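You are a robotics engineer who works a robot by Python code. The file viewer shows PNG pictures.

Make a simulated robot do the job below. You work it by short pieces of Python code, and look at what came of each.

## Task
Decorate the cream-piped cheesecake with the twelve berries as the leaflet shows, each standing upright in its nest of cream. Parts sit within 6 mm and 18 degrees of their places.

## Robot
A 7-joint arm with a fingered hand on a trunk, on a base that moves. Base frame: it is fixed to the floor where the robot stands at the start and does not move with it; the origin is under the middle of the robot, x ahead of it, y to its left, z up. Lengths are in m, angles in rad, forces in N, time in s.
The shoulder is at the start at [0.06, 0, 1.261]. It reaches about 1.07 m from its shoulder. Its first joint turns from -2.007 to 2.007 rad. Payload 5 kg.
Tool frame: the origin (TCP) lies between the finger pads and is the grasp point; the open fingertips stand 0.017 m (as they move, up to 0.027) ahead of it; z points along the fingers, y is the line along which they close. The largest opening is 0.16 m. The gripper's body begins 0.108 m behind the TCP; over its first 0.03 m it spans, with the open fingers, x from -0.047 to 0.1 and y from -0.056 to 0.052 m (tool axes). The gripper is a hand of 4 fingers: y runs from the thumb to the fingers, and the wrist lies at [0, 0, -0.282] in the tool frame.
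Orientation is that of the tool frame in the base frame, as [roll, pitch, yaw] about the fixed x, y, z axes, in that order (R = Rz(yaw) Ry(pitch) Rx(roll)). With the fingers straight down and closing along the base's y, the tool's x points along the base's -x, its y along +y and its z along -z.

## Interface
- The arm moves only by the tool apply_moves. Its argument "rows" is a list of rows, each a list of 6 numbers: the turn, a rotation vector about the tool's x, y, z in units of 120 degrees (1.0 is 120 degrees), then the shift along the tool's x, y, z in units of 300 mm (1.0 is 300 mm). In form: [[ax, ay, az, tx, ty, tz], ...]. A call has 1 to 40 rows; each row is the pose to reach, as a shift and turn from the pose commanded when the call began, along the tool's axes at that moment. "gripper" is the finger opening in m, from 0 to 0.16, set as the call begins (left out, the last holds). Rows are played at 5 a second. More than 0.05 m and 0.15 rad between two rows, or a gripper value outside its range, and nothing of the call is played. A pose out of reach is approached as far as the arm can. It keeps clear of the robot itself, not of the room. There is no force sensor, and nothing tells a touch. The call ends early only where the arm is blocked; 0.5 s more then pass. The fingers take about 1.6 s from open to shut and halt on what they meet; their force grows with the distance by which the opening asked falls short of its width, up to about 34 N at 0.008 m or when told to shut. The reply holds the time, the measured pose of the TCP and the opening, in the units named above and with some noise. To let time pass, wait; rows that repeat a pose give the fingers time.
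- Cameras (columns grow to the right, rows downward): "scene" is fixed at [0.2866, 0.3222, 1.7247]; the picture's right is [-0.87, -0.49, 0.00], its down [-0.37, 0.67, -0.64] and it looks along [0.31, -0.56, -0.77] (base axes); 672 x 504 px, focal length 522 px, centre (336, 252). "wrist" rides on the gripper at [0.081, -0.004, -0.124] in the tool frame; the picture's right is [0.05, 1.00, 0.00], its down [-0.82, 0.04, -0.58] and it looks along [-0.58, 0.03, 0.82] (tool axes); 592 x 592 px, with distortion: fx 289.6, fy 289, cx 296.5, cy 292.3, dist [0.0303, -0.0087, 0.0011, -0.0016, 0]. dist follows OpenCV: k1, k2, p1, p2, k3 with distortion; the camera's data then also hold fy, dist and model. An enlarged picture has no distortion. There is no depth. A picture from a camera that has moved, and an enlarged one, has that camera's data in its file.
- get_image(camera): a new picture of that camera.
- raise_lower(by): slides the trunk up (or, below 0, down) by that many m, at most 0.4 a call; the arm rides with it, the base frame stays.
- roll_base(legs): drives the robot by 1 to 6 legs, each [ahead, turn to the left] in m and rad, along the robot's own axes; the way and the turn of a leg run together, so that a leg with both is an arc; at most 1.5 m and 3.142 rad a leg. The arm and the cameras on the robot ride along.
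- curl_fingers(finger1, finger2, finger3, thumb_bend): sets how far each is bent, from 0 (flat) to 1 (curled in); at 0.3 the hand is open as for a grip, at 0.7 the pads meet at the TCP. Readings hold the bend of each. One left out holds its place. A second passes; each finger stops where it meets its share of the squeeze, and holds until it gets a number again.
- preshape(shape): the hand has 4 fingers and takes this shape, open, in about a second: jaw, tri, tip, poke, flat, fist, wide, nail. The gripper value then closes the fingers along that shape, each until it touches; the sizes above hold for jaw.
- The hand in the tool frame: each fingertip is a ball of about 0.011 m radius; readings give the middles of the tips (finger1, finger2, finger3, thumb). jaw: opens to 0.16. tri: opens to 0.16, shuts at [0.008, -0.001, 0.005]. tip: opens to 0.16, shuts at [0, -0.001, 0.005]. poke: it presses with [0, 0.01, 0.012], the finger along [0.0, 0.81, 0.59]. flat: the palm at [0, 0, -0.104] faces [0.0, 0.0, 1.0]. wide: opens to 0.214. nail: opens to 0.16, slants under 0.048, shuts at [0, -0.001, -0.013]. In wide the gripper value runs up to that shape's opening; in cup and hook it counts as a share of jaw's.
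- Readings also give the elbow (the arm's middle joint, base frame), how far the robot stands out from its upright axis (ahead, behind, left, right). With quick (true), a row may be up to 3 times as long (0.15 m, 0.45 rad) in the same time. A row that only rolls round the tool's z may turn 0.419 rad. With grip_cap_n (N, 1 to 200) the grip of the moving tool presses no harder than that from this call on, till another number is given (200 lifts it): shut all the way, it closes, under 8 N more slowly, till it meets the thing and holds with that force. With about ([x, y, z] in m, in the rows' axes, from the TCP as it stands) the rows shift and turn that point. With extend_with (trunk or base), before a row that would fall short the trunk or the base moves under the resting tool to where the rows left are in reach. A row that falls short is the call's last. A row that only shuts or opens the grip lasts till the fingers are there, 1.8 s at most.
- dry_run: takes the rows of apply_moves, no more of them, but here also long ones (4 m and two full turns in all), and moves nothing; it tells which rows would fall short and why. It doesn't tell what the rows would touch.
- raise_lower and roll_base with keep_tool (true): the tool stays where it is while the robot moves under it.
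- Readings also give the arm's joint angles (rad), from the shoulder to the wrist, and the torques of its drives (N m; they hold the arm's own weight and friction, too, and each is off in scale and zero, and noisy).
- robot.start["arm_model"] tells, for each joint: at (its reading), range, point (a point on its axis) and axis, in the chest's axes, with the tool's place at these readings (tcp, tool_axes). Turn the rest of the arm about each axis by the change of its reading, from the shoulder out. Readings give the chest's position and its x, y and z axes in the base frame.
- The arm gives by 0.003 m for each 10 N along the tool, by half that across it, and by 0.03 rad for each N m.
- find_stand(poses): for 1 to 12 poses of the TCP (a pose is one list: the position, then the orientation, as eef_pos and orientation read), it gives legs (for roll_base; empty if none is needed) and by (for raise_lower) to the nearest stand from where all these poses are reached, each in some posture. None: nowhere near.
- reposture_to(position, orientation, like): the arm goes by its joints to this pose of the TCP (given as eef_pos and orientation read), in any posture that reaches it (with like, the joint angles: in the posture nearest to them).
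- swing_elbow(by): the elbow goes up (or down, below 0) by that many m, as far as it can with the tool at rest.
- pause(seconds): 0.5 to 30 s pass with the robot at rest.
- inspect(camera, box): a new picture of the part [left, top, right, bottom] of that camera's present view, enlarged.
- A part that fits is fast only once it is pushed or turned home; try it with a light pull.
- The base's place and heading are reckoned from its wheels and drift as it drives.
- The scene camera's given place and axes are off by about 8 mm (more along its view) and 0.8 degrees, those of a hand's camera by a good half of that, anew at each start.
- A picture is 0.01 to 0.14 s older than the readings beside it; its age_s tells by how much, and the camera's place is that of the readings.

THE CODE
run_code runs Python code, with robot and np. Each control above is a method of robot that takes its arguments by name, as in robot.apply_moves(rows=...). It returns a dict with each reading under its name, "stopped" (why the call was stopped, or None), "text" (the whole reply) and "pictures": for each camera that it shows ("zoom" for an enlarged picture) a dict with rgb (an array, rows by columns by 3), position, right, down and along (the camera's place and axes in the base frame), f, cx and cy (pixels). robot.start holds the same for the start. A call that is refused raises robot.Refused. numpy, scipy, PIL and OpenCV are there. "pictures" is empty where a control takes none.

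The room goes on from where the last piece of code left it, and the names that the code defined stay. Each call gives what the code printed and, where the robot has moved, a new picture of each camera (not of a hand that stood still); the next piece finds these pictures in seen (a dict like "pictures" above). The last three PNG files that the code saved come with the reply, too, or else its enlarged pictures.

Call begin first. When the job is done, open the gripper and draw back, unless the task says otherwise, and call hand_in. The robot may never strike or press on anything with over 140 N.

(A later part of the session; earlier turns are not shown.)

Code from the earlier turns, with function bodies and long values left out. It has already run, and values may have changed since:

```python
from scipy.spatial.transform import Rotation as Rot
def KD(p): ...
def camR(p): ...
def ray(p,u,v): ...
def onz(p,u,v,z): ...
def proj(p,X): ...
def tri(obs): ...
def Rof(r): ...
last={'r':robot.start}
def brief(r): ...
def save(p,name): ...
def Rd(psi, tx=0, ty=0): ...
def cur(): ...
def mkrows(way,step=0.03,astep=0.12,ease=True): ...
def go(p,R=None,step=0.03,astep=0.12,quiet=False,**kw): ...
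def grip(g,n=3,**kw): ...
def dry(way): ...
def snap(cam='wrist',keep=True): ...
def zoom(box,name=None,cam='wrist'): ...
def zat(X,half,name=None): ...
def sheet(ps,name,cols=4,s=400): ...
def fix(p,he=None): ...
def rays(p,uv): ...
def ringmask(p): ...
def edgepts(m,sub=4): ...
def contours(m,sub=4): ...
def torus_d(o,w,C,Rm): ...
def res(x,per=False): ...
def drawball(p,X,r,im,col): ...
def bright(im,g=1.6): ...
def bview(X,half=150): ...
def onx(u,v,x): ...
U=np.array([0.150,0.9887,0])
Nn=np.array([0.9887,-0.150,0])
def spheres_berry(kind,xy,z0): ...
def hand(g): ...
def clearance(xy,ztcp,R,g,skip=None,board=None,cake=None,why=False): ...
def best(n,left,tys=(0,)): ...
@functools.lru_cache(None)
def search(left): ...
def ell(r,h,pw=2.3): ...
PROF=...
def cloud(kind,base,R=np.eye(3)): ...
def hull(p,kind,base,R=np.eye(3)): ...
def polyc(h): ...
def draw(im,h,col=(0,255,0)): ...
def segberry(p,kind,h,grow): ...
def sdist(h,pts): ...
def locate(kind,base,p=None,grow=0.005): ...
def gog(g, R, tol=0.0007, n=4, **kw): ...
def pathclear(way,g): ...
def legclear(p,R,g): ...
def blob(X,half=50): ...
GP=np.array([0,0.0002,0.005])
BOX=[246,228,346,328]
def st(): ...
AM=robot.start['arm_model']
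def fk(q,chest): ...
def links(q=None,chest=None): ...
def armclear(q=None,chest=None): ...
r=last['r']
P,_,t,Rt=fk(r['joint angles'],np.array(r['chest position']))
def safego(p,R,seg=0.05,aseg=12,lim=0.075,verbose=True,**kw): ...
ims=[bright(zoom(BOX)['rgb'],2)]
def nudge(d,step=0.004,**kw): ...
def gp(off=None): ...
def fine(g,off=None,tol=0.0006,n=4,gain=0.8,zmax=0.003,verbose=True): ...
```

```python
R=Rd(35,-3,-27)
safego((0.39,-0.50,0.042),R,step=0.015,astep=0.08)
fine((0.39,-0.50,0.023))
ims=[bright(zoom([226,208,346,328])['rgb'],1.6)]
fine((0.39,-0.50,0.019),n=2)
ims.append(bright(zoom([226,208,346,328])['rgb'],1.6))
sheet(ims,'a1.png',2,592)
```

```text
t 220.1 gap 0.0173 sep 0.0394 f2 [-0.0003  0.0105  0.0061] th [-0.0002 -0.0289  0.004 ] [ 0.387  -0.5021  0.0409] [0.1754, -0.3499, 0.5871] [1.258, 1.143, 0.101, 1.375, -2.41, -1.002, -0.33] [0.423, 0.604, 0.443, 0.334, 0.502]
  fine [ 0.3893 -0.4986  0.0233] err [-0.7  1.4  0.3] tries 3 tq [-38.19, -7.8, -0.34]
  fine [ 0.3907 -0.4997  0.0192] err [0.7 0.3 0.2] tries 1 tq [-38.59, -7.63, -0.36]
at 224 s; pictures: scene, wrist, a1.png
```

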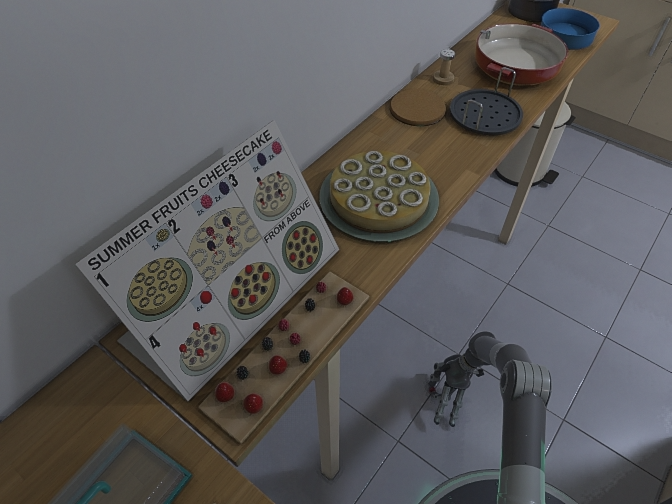

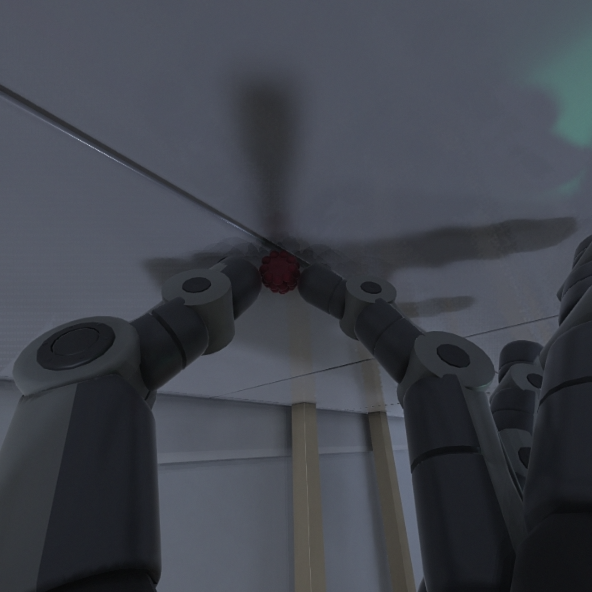

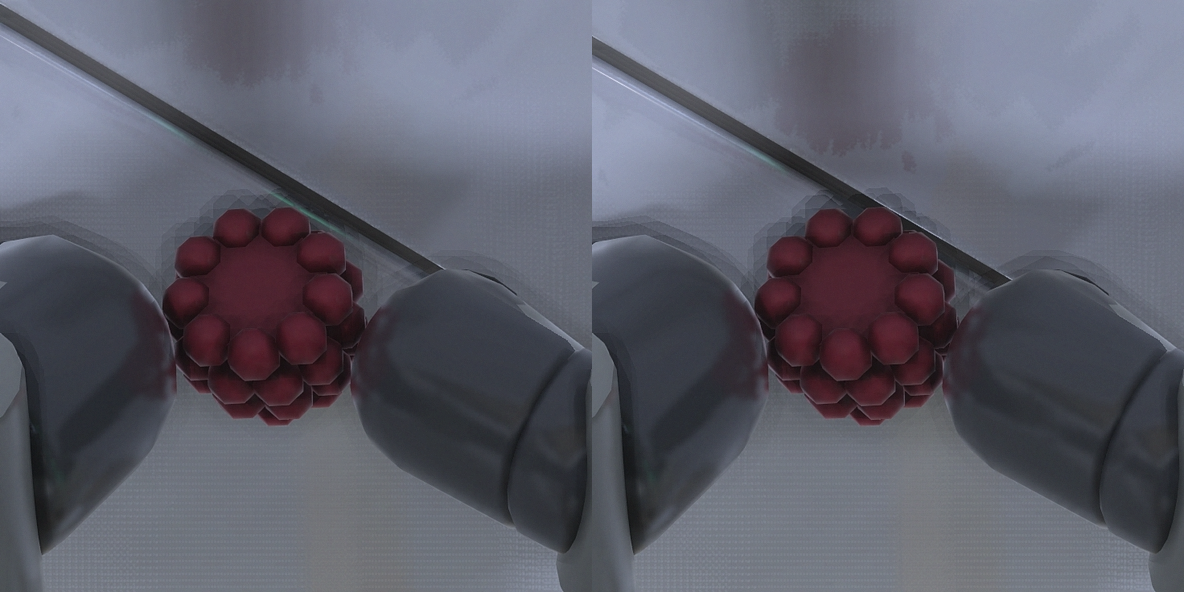

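```python
nudge((0,0,-0.0035)); print(gp(),last['r']['joint torques'])
ims=[bright(zoom([226,208,346,328])['rgb'],1.6)]
grip(0.045,5); ims.append(bright(zoom([226,208,346,328])['rgb'],1.6))
nudge((0,0,0.035),0.008)
FB=np.array([0.39,-0.508,0.0105])
q,c,A,o=blob(FB); ims.append(o); print(onz(q,*c,0.008))
sheet(ims,'a1.png',3,592)
```

```text
[ 0.3907 -0.4996  0.018 ] [3.06, -36.65, 0.61, -6.91, 0.08, -0.08, 0.21]
[ 0.3944 -0.5004  0.008 ]
at 229 s; pictures: scene, wrist, a1.png
```

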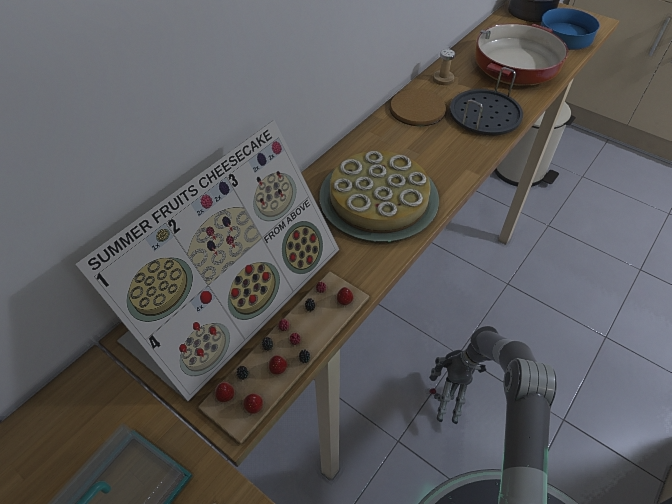

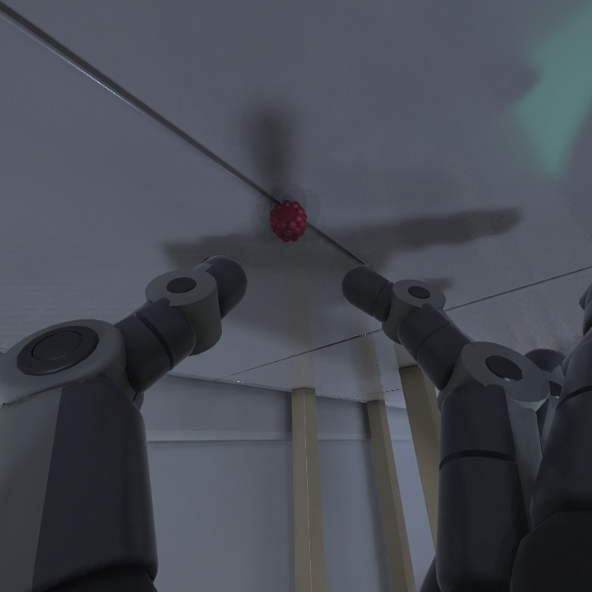

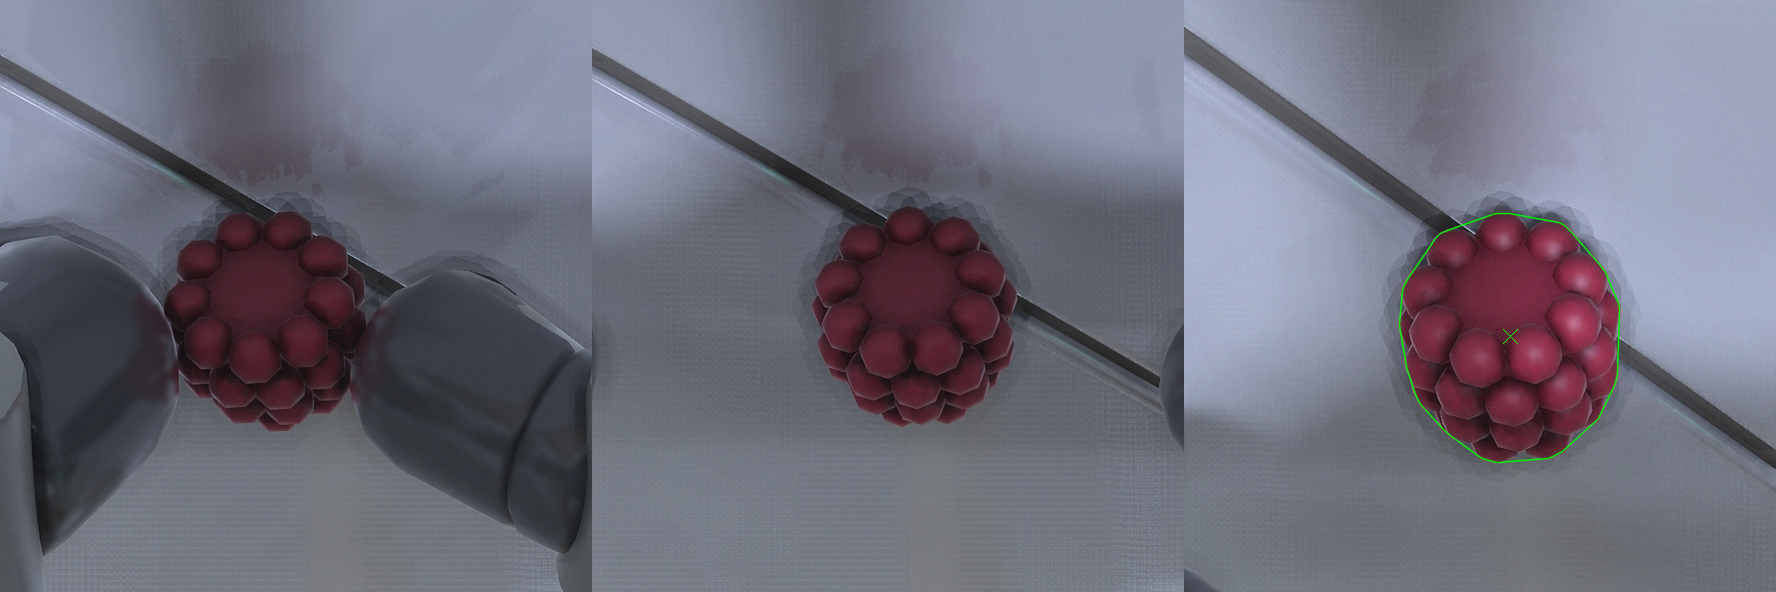

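```python
FB=np.array([0.392,-0.502,0.0105])
R=Rd(35,-4,47)
safego(FB+[0,0,0.06],Rd(35,-4,10),step=0.02,gripper=0.036)
q,c,A,o1=blob(FB); OB=[(q,*c)]
safego(FB+[0,0,0.045]-R@GP,R,step=0.02)
q,c,A,o2=blob(FB); OB.append((q,*c)); print(onz(q,*c,0.0105),tri(OB),legclear(FB+[0,0,0.0065]-R@GP,R,0.034))
sheet([o1,o2],'a1.png',2,592)
```

```text
t 232.1 gap 0.0366 sep 0.0601 f2 [0.0006 0.029  0.0061] th [-0.0005 -0.0311  0.0043] [ 0.3918 -0.501   0.0715] [0.3552, -0.2078, 0.6089] [0.55, 1.096, -0.531, 1.47, -2.466, -0.916, 0.038] [0.208, 0.429, 0.398, 0.201, 0.414]
Traceback (most recent call last):
  File "code42", line 5, in <module>
    safego(FB+[0,0,0.045]-R@GP,R,step=0.02)
    ~~~~~~^^^^^^^^^^^^^^^^^^^^^^^^^^^^^^^^^
  File "code38", line 7, in safego
    if min(c)<lim and min(c)<prev: raise RuntimeError('arm near furniture %s %s'%(c,last['r']['elbow']))
                                   ^^^^^^^^^^^^^^^^^^^^^^^^^^^^^^^^^^^^^^^^^^^^^^^^^^^^^^^^^^^^^^^^^^^^^
RuntimeError: arm near furniture [0.064, 0.29, 0.297, 0.316, 0.401] [0.4411, -0.0848, 0.4506]
at 236 s; pictures: scene, wrist, 386_zoom.png
```

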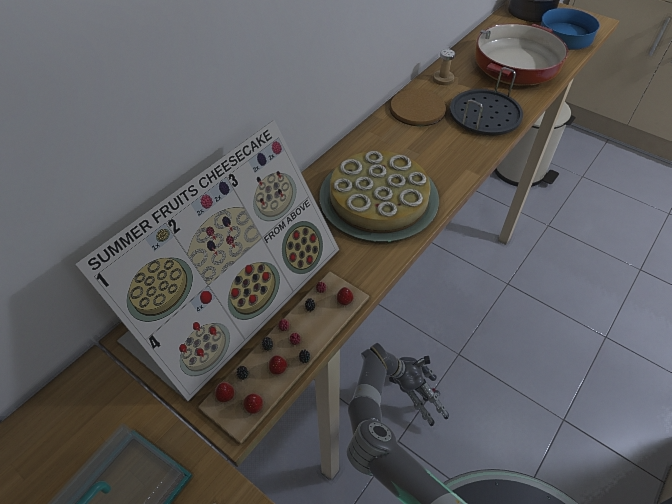

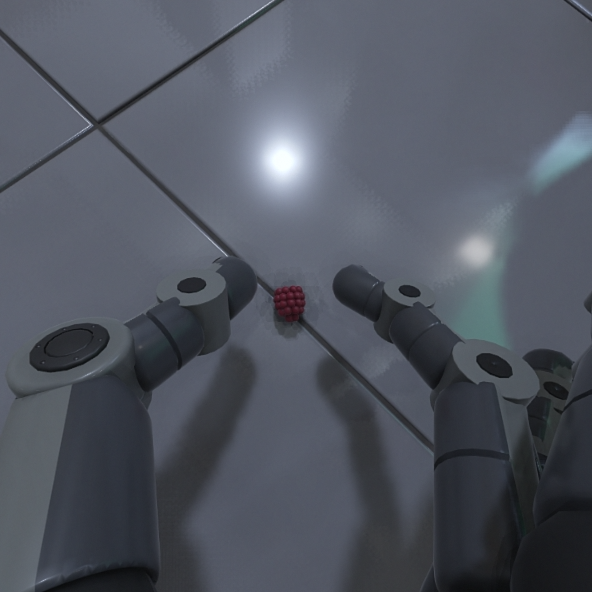

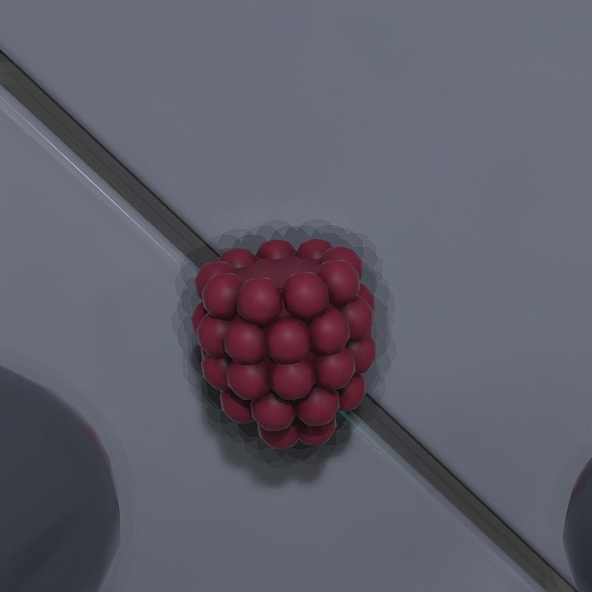

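```python
print(last['r']['joint angles'],cur()[0],np.degrees(np.arccos(-cur()[1][2,2])))
r=robot.swing_elbow(by=0.08); last['r']=r; print(r['text'],armclear())
```

```text
[0.127, 1.548, -0.962, 1.23, -2.47, -1.213, 0.553] [ 0.3969 -0.5015  0.0593] 47.3397090960648
t: 236.9
eef_pos: [0.3973, -0.5025, 0.0577]
orientation: [3.057, -0.818, -2.488]
finger_gap: 0.0366
shape: tip
bend: [0.02, 0.61, 0.01, 0.61]
fingertips: [[0.0299, 0.1239, -0.0146], [0.0006, 0.029, 0.0061], [-0.03, 0.1243, -0.0152], [-0.0005, -0.0311, 0.0043]]
joint angles: [0.194, 1.536, -0.834, 1.183, -2.625, -1.187, 0.653]
joint torques: [1.29, -37.02, -8.01, -3.6, -1.25, -0.71, -0.14]
elbow: [0.4343, -0.1011, 0.4791]
out of reach, approached as far as the arm can: row 1
trunk travel left (down, up): [-0.071, 0.919]
robot x, y, heading: [0.0022, -0.0019, -0.001]
stands out: [0.643, 0.302, 0.345, 0.559]
chest position: [-0.0009, 0.0007, 0.4912]
chest axes: [[1.0, -0.0019, -0.0001], [0.0019, 1.0, 0.0001], [0.0001, -0.0001, 1.0]] [0.078, 0.296, 0.314, 0.291, 0.392]
at 237 s; pictures: scene, wrist
```

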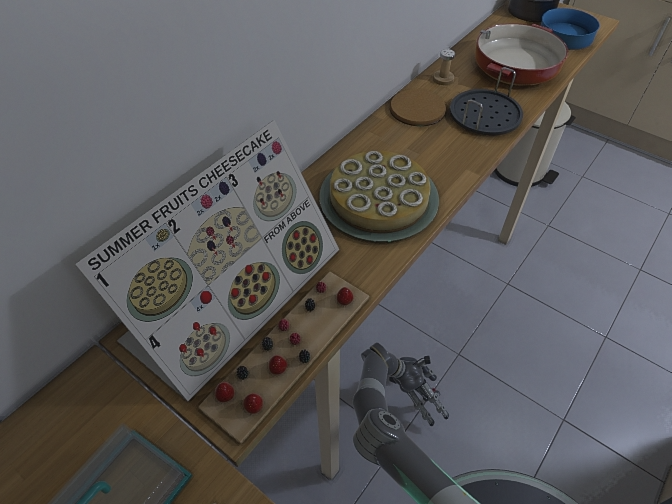

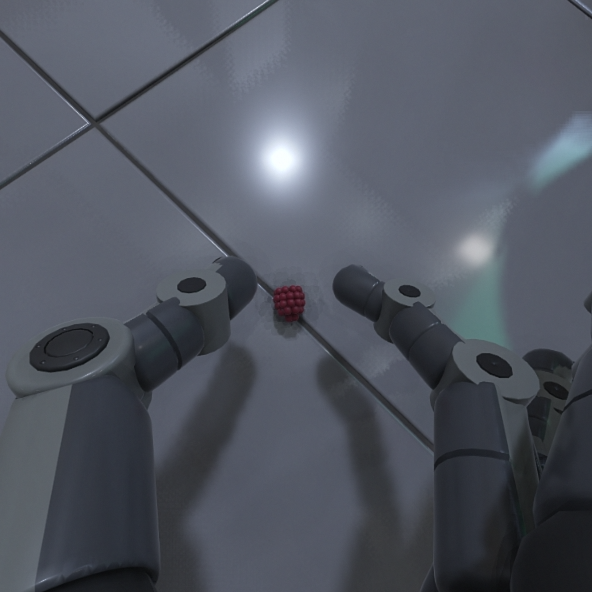

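```python
ims=[]
q,c,A,o=blob(FB); ims.append(o); X=onz(q,*c,0.0105); print(X,tri(OB+[(q,*c)]))
axh=np.array([np.cos(np.radians(35)),np.sin(np.radians(35)),0])
for h in (0.035,0.021):
    fine(np.r_[X[:2],h]+axh*0.001,n=3); print(armclear(),last['r']['chest position'])
    if min(armclear())<0.062: break
    q,c,A,o=blob(X); ims.append(o); X=onz(q,*c,0.0105); print(X,'size',np.sqrt(A/np.pi)*2/q['f']*((X-q['position'])@q['along']))
sheet(ims,'a1.png',3,592)
```

```text
[ 0.3937 -0.4993  0.0105] (array([ 0.394 , -0.4999,  0.0099]), [0.0007, 0.0007])
  fine [ 0.3945 -0.498   0.0339] err [-0.   0.7 -1.1] tries 2 tq [-35.22, -2.89, -0.74]
[0.07, 0.292, 0.306, 0.321, 0.401] [-0.0001, -0.0006, 0.4947]
[ 0.3935 -0.5004  0.0105] size 0.021857437136379713
  fine [ 0.3952 -0.4999  0.0199] err [ 0.9 -0.  -1.1] tries 2 tq [-36.14, -2.02, -0.74]
[0.074, 0.294, 0.31, 0.332, 0.409] [-0.0001, -0.0005, 0.4947]
[ 0.3935 -0.5017  0.0105] size 0.02187034840944805
at 242 s; pictures: scene, wrist, a1.png
```

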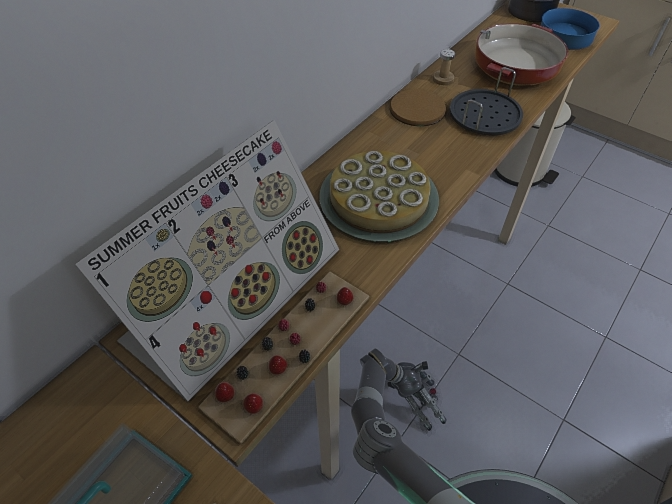

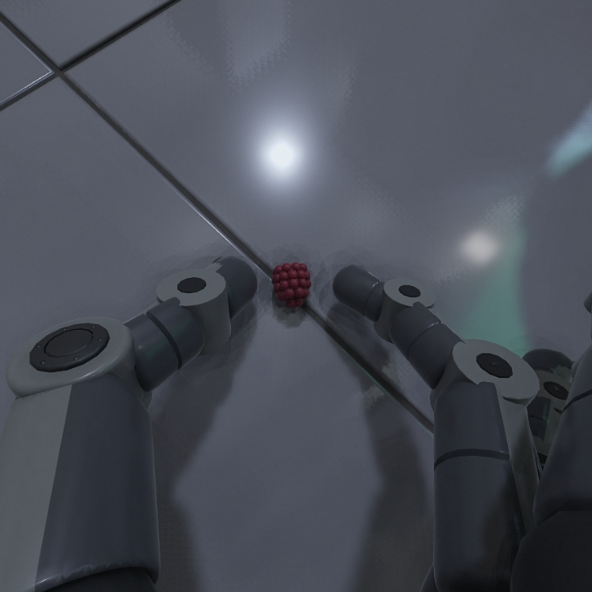

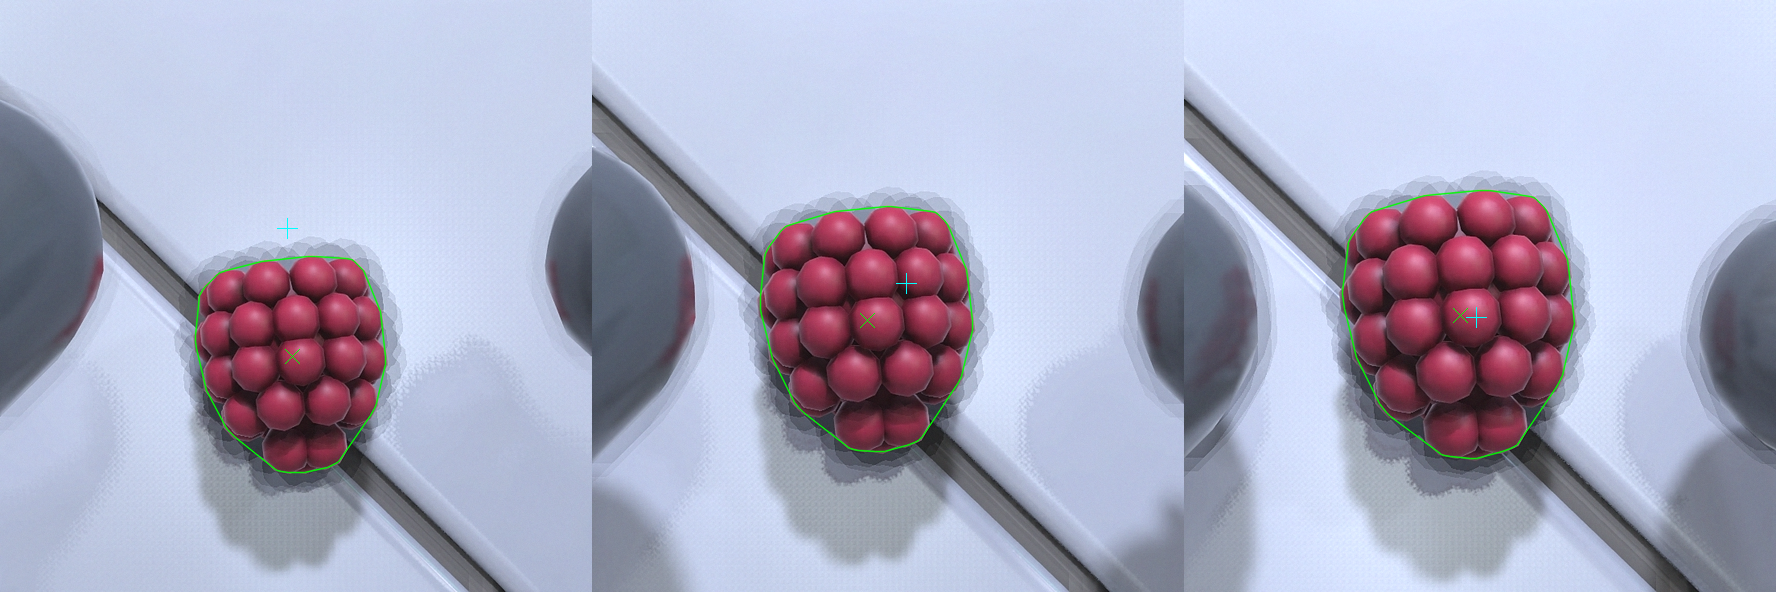

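```python
fine(np.r_[X[:2],0.0195]+axh*0.0005,n=2)
for i in range(3):
    if gp()[2]<0.0168: break
    nudge((0,0,-0.0012)); print(gp(),last['r']['joint torques'])
ims=[bright(zoom(BOX)['rgb'],1.6)]
r=grip(0.0,1,grip_cap_n=1.5); last['r']=robot.pause(seconds=0.6); print(st()); ims.append(bright(zoom(BOX)['rgb'],1.6))
nudge((0,0,0.02),0.004); print(st(),gp(),armclear()); ims.append(bright(zoom(BOX)['rgb'],1.6))
sheet(ims,'a1.png',3,592)
```

```text
fine [ 0.3942 -0.5014  0.0203] err [0.3 0.1 0.8] tries 1 tq [-36.06, -2.31, -0.69]
[ 0.3935 -0.5011  0.0176] [1.55, -35.3, -7.99, -2.85, -1.21, -0.69, -0.07]
[ 0.3938 -0.5016  0.0187] [1.9, -35.67, -7.92, -2.71, -1.24, -0.76, -0.02]
[ 0.394  -0.5016  0.0165] [1.82, -34.7, -7.76, -1.45, -1.08, -0.66, -0.13]
t 246.7 gap 0.0151 sep 0.0396 f2 [0.0005 0.0169 0.0063] th [ 0.0002 -0.0227  0.0048]
t 247.9 gap 0.0152 sep 0.0396 f2 [0.0005 0.0169 0.0063] th [ 0.0002 -0.0227  0.0048] [ 0.3943 -0.5007  0.0361] [0.071, 0.293, 0.307, 0.321, 0.402]
at 248 s; pictures: scene, wrist, a1.png
```

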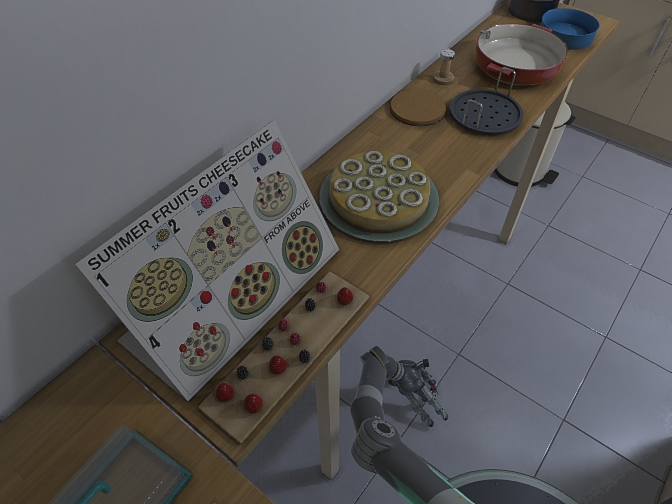

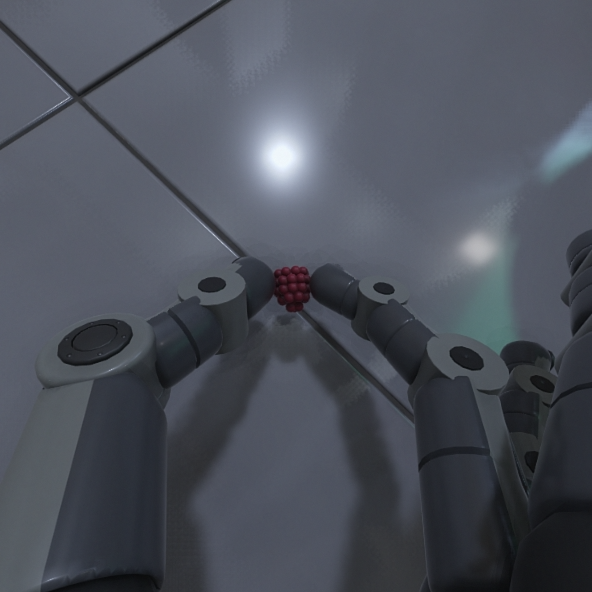

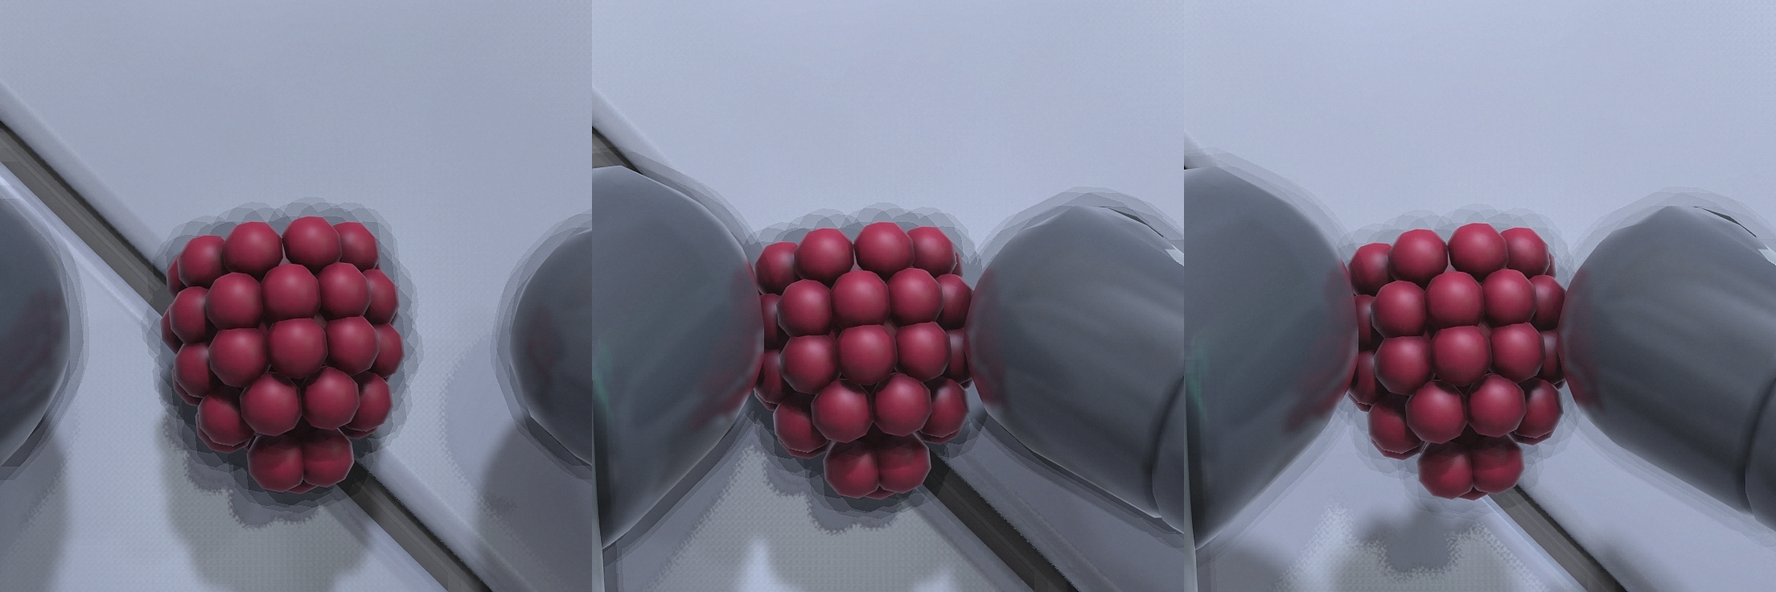

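```python
c0=np.array([0.385,-0.52,0.04])
for ty in (20,-15,-46):
    R=Rd(35,-5,ty); safego(c0-R@GP,R,step=0.015,astep=0.08,lim=0.062)
    if last['r']['finger_gap']<0.01: break
ims=[bright(zoom(BOX)['rgb'],1.6)]
sheet(ims,'a1.png',1,592)
z=zoom([380,340,500,440],'a2.png',cam='scene')
```

```text
t 250.4 gap 0.0152 sep 0.0396 f2 [0.0005 0.0169 0.0063] th [ 0.0002 -0.0227  0.0048] [ 0.3875 -0.5188  0.0463] [0.3996, -0.18, 0.548] [0.414, 1.34, -0.724, 1.321, -2.346, -0.977, 0.113] [0.155, 0.376, 0.37, 0.229, 0.404]
t 253.3 gap 0.0152 sep 0.0396 f2 [0.0005 0.0169 0.0063] th [ 0.0002 -0.0227  0.0048] [ 0.383  -0.5206  0.0439] [0.2866, -0.3014, 0.5908] [0.888, 1.218, -0.375, 1.306, -2.065, -1.094, -0.361] [0.316, 0.538, 0.437, 0.253, 0.463]
t 256.2 gap 0.0152 sep 0.0396 f2 [0.0005 0.0169 0.0063] th [ 0.0002 -0.0227  0.0048] [ 0.3823 -0.5231  0.0435] [0.1703, -0.3725, 0.507] [1.269, 1.426, -0.094, 0.997, -1.847, -1.541, -0.377] [0.429, 0.656, 0.442, 0.384, 0.489]
at 256 s; pictures: scene, wrist, a1.png, a2.png
```

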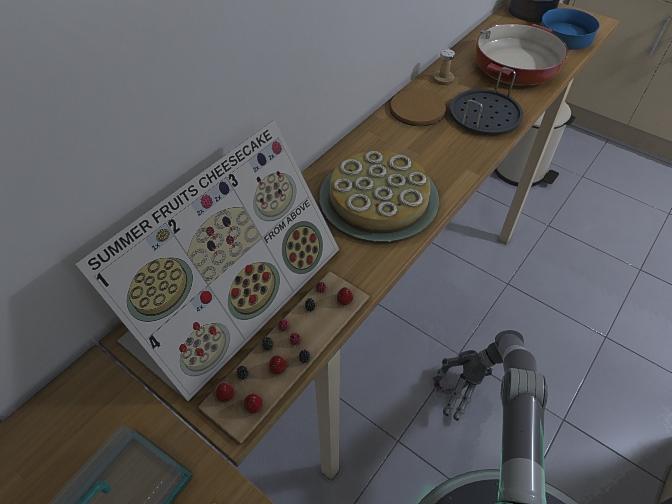

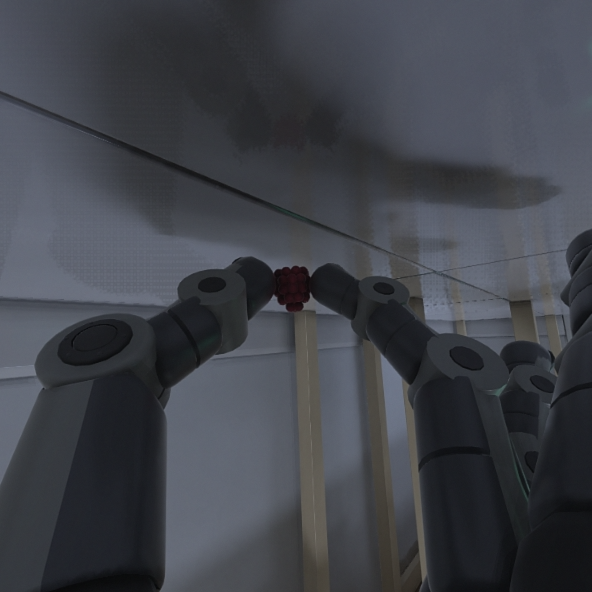

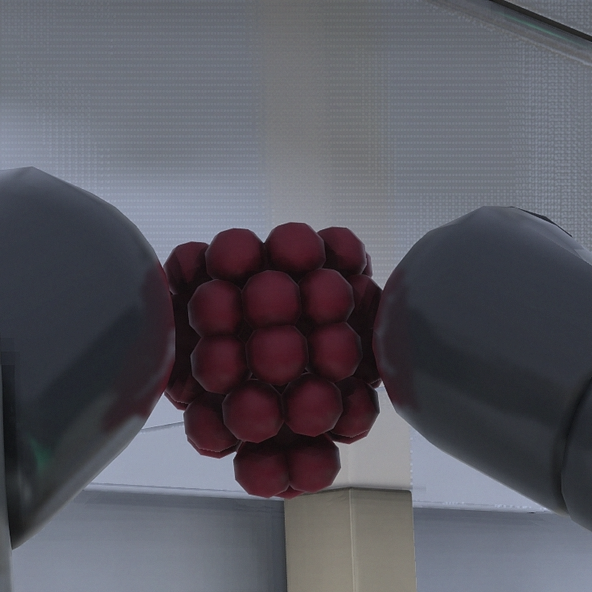

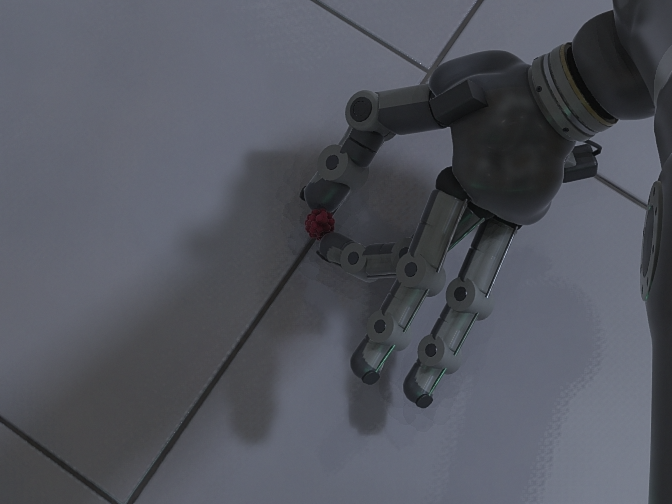

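```python
fine((0.385,-0.52,0.022),n=2); ims=[bright(zoom([226,200,366,340])['rgb'],1.8)]
for i in range(5):
    if gp()[2]<0.0162: break
    nudge((0,0,-0.0015)); print(gp(),last['r']['joint torques'],last['r']['fingertips'][0])
ims.append(bright(zoom([226,200,366,340])['rgb'],1.8))
sheet(ims,'a1.png',2,592)
```

```text
fine [ 0.3851 -0.5195  0.0233] err [0.1 0.5 1.3] tries 1 tq [-40.25, -8.52, -0.52]
[ 0.386  -0.5186  0.0211] [1.85, -40.61, 0.13, -8.72, 0.84, -0.53, 0.16] [0.0302, 0.1179, -0.009]
[ 0.3846 -0.5197  0.0181] [1.59, -40.39, 0.06, -8.36, 0.79, -0.48, 0.15] [0.0302, 0.1179, -0.009]
[ 0.3861 -0.5212  0.0172] [1.82, -40.52, -0.2, -8.68, 0.82, -0.53, 0.15] [0.0302, 0.1179, -0.009]
[ 0.3858 -0.5217  0.0168] [2.95, -39.01, -0.47, -8.26, 0.4, -0.41, 0.19] [0.0302, 0.1179, -0.009]
[ 0.3849 -0.5211  0.0154] [2.96, -36.92, -0.76, -7.34, 0.13, -0.25, 0.24] [0.0302, 0.1179, -0.009]
at 260 s; pictures: scene, wrist, a1.png
```

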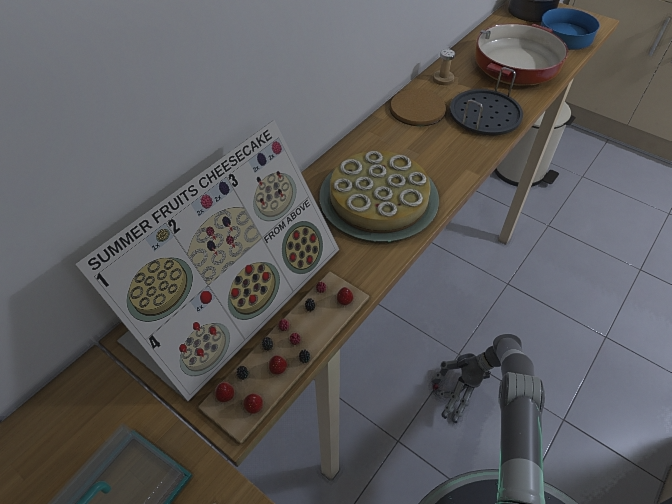

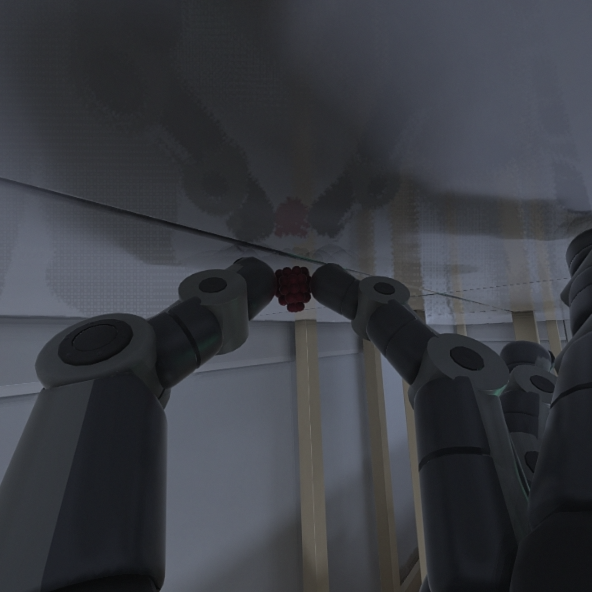

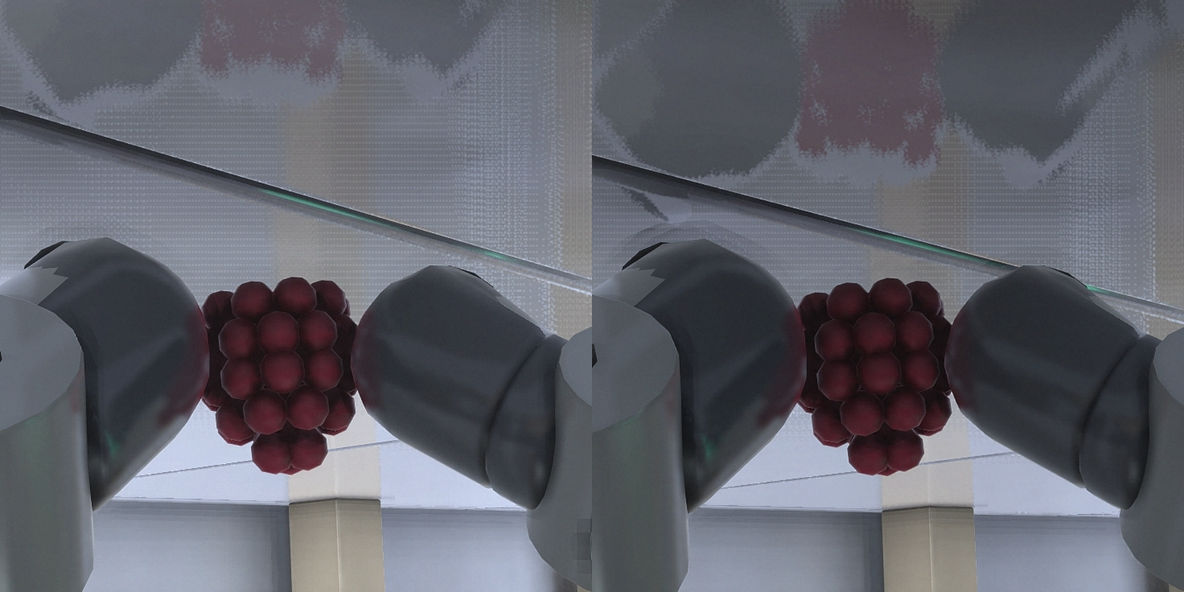

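```python
grip(0.032,5); ims=[bright(zoom([226,200,366,340])['rgb'],1.8)]; print(st())
nudge((0,0,0.04),0.006)
R=Rd(35,-3,0); safego(np.array([0.385,-0.52,0.06]),R,step=0.02)
ims.append(bright(zat(np.array([0.388,-0.515,0.01]),60)['rgb'],1.8))
sheet(ims,'a1.png',2,592)
```

```text
t 262.0 gap 0.0336 sep 0.0562 f2 [-0.0006  0.0254  0.0069] th [ 0.0004 -0.0308  0.0039]
t 267.3 gap 0.0307 sep 0.0546 f2 [-0.0006  0.0254  0.0069] th [-0.0002 -0.0292  0.0054] [ 0.3852 -0.5196  0.0603] [0.3358, -0.2437, 0.6027] [0.661, 1.159, -0.529, 1.417, -2.197, -0.956, -0.23] [0.241, 0.468, 0.415, 0.212, 0.434]
at 267 s; pictures: scene, wrist, a1.png
```

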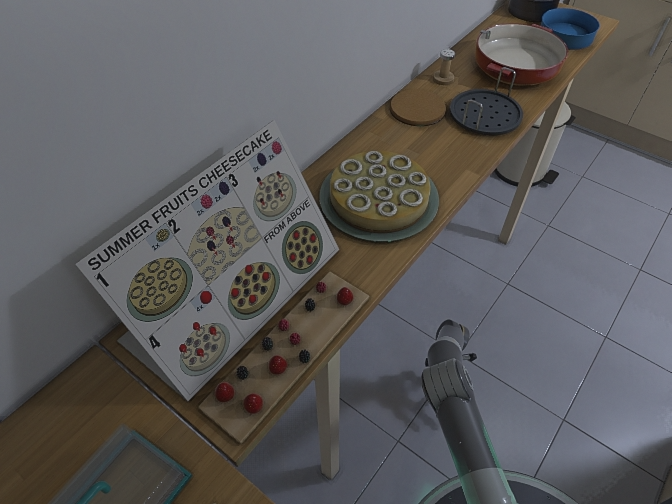

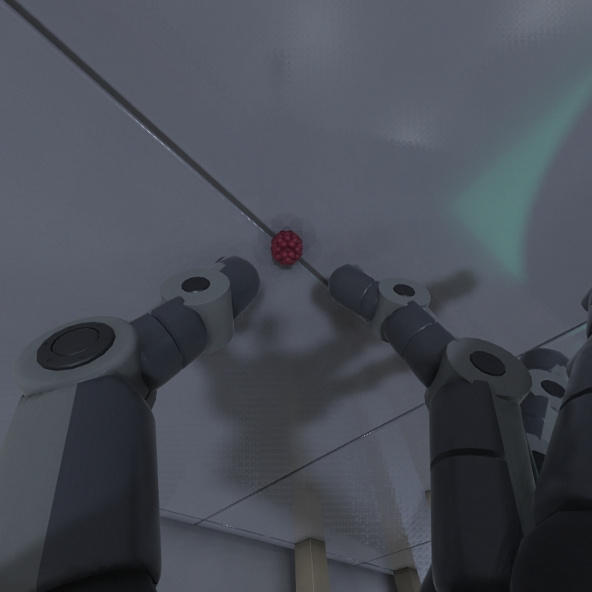

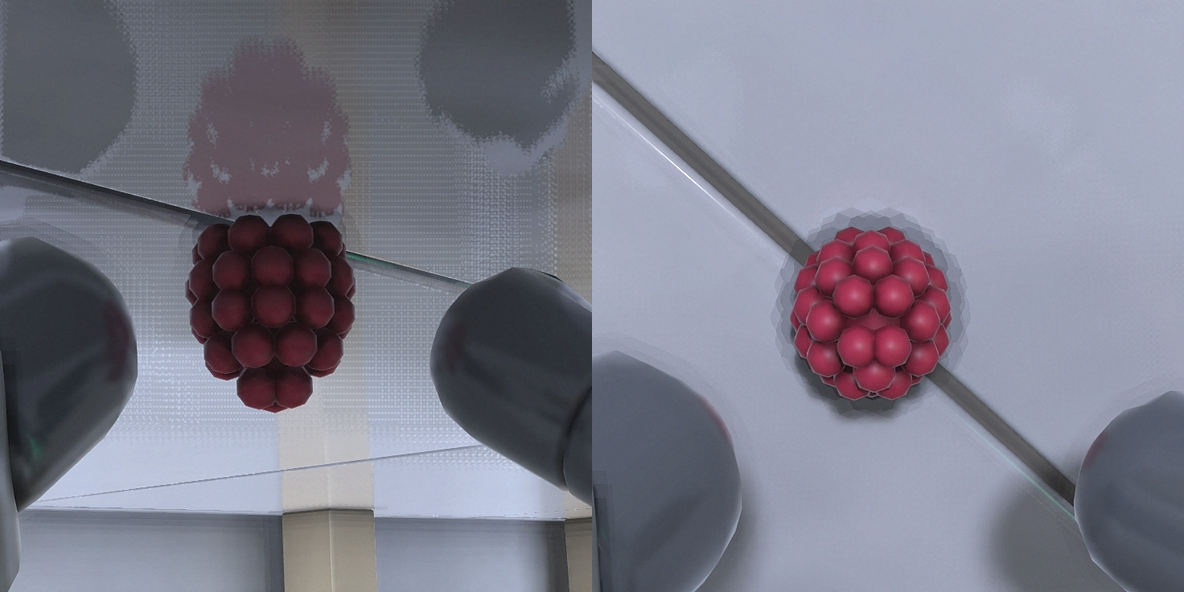

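```python
PROF['R']=np.array([(0,0.0072),(0.001,0.0084),(0.0025,0.0090),(0.007,0.0098),(0.0113,0.0098),(0.0156,0.0086),(0.0178,0.0071),(0.0205,0.0045),(0.0222,0.003),(0.0228,0.001)])
def tq(n=3):
    return np.mean([robot.get_image(camera='wrist')['joint torques'] for _ in range(1)],0) if False else np.array(last['r']['joint torques'])
def Fz(dt):
    r=last['r']; P,A,t,Rt=fk(r['joint angles'],np.array(r['chest position']))
    J=np.array([np.cross(A[i],t-P[i]) for i in range(7)])[:,2]
    return float(-(J@dt)/(J@J))
R=Rd(35,0,0); go(np.array([0.385,-0.52,0.05]),R)
b,im0=locate('R',(0.389,-0.514,0.0))
fine(b+[0,0,0.026],n=2); b,im1=locate('R',b)
fine(b+[0,0,0.022],n=2); t0=np.array(last['r']['joint torques']); zc=gp()[2]
for i in range(10):
    nudge((0,0,-0.001)); zc-=0.001; t1=np.array(last['r']['joint torques']); f=Fz(t1-t0)
    print(round(zc,4),gp(),round(f,1),t1[[1,3,5]],last['r']['fingertips'][1],last['r']['fingertips'][3])
    if f>4: break
b,im2=locate('R',b)
sheet([im0,im1,im2],'a1.png',3,592)
```

```text
t 267.9 pos [ 0.3846 -0.5196  0.0523] err mm [-0.4  0.4  2.3] ang 0.43 gap 0.0307 stopped None
  located R [ 0.3899 -0.5166  0.    ] grow mm -0.12 med res 0.25
  fine [ 0.389  -0.5152  0.026 ] err [-0.9  1.5 -0. ] tries 1 tq [-36.83, -6.48, -0.09]
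  located R [ 0.3891 -0.5164  0.    ] grow mm -0.19 med res 0.25
  fine [ 0.3876 -0.5168  0.0222] err [-1.5 -0.4  0.2] tries 1 tq [-36.67, -6.78, -0.21]
0.0212 [ 0.3878 -0.5168  0.0203] -0.4 [-36.95  -7.16  -0.08] [-0.0006, 0.0254, 0.0069] [-0.0002, -0.0292, 0.0054]
0.0202 [ 0.3886 -0.5164  0.0205] -0.5 [-37.07  -6.88  -0.07] [-0.0006, 0.0254, 0.0069] [-0.0002, -0.0292, 0.0054]
0.0192 [ 0.3868 -0.5169  0.0186] -0.4 [-37.04  -6.75  -0.08] [-0.0006, 0.0254, 0.0069] [-0.0002, -0.0292, 0.0054]
0.0182 [ 0.3883 -0.5164  0.0164] -0.1 [-36.72  -6.92  -0.1 ] [-0.0006, 0.0254, 0.0069] [-0.0002, -0.0292, 0.0054]
0.0172 [ 0.3877 -0.5164  0.0156] -0.2 [-36.88  -6.78  -0.07] [-0.0006, 0.0254, 0.0069] [-0.0002, -0.0292, 0.0054]
0.0162 [ 0.3878 -0.5165  0.0157] -0.5 [-37.05  -6.79  -0.15] [-0.0006, 0.0254, 0.0069] [-0.0002, -0.0292, 0.0054]
0.0152 [ 0.3877 -0.5165  0.015 ] -0.2 [-36.83  -6.84  -0.09] [-0.0006, 0.0254, 0.0069] [-0.0002, -0.0292, 0.0054]
0.0142 [ 0.388  -0.5167  0.0152] -0.1 [-37.01  -6.31  -0.25] [0.0006, 0.0268, 0.0064] [0.0001, -0.0292, 0.0039]
0.0132 [ 0.388  -0.5168  0.0151] 3.6 [-34.38  -6.3   -0.04] [0.0006, 0.0268, 0.0064] [0.0001, -0.0292, 0.0039]
0.0122 [ 0.3889 -0.5171  0.0137] 4.9 [-33.95  -5.46  -0.25] [-0.0003, 0.0268, 0.0061] [0.0001, -0.0292, 0.0039]
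  located R [ 0.3897 -0.5149  0.    ] grow mm -0.15 med res 0.26
at 276 s; pictures: scene, wrist, a1.png
```

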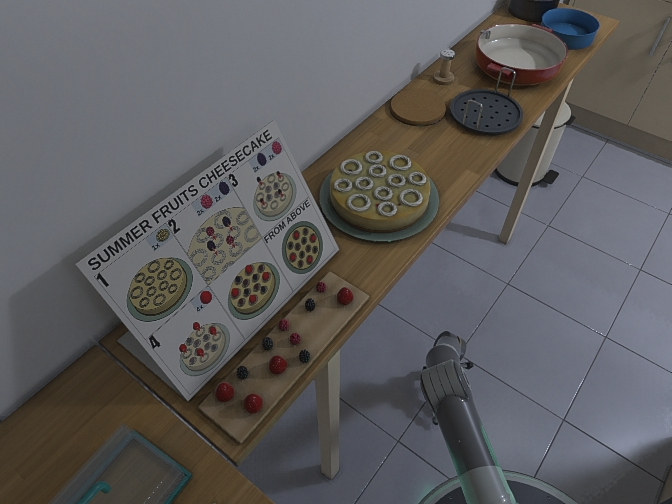

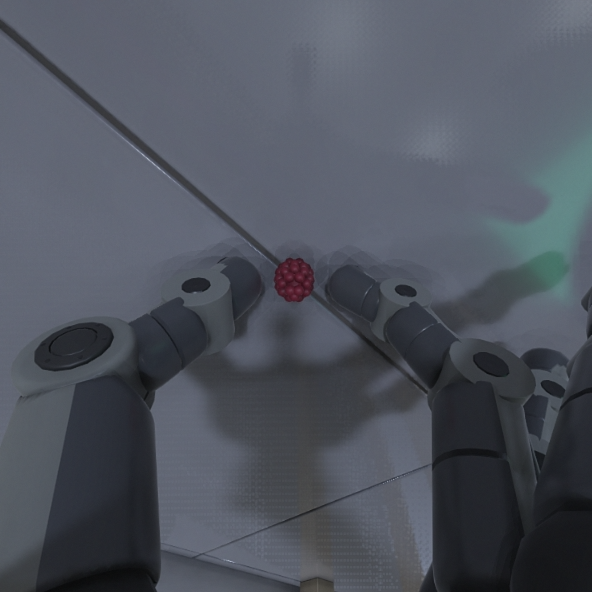

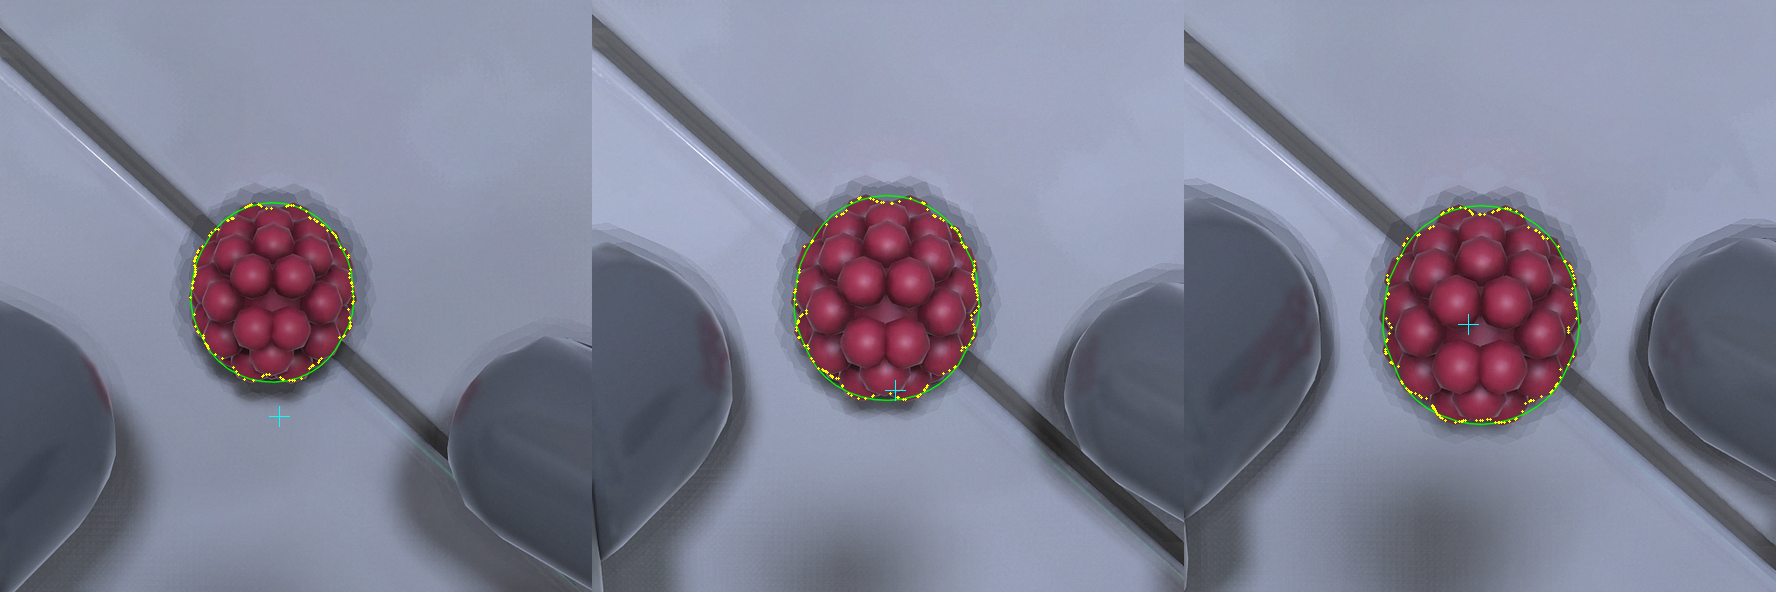

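```python
nudge((0,0,0.002)); print(gp(),Fz(np.array(last['r']['joint torques'])-t0))
ims=[bright(zoom(BOX)['rgb'],1.6)]
r=grip(0.0,1,grip_cap_n=1.5); last['r']=robot.pause(seconds=0.6); print(st(),gp()); ims.append(bright(zoom(BOX)['rgb'],1.6))
nudge((0,0,0.008),0.003); print(st(),gp()); ims.append(bright(zoom(BOX)['rgb'],1.6))
last['r']=robot.pause(seconds=10); print(st()); ims.append(bright(zoom(BOX)['rgb'],1.6))
for k in range(4):
    nudge((0.06,0,0.01),0.02); nudge((-0.06,0,-0.01),0.02); nudge((0,-0.06,0),0.02); nudge((0,0.06,0),0.02)
    print(st(),gp()); ims.append(bright(zoom(BOX)['rgb'],1.6))
    if last['r']['finger_gap']<0.01: break
sheet(ims,'a1.png',4,400)
```

```text
[ 0.39   -0.5181  0.0143] 0.2435693995465087
t 278.6 gap 0.0180 sep 0.0403 f2 [0.0001 0.0181 0.0059] th [ 0.0005 -0.0222  0.0045] [ 0.39   -0.5181  0.0143]
t 279.6 gap 0.0180 sep 0.0403 f2 [0.0001 0.0181 0.0059] th [ 0.0005 -0.0222  0.0045] [ 0.3884 -0.5163  0.0222]
t 289.6 gap 0.0180 sep 0.0403 f2 [0.0001 0.0181 0.0059] th [ 0.0005 -0.0222  0.0045]
t 294.2 gap 0.0180 sep 0.0403 f2 [0.0001 0.0181 0.0059] th [ 0.0005 -0.0222  0.0045] [ 0.3902 -0.5158  0.0203]
t 299.1 gap 0.0180 sep 0.0403 f2 [0.0001 0.0181 0.0059] th [ 0.0005 -0.0222  0.0045] [ 0.3886 -0.5171  0.0187]
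t 303.6 gap 0.0180 sep 0.0403 f2 [0.0001 0.0181 0.0059] th [ 0.0005 -0.0222  0.0045] [ 0.3898 -0.5173  0.0212]
t 308.6 gap 0.0180 sep 0.0403 f2 [0.0001 0.0181 0.0059] th [ 0.0005 -0.0222  0.0045] [ 0.3889 -0.517   0.0204]
at 309 s; pictures: scene, wrist, a1.png
```

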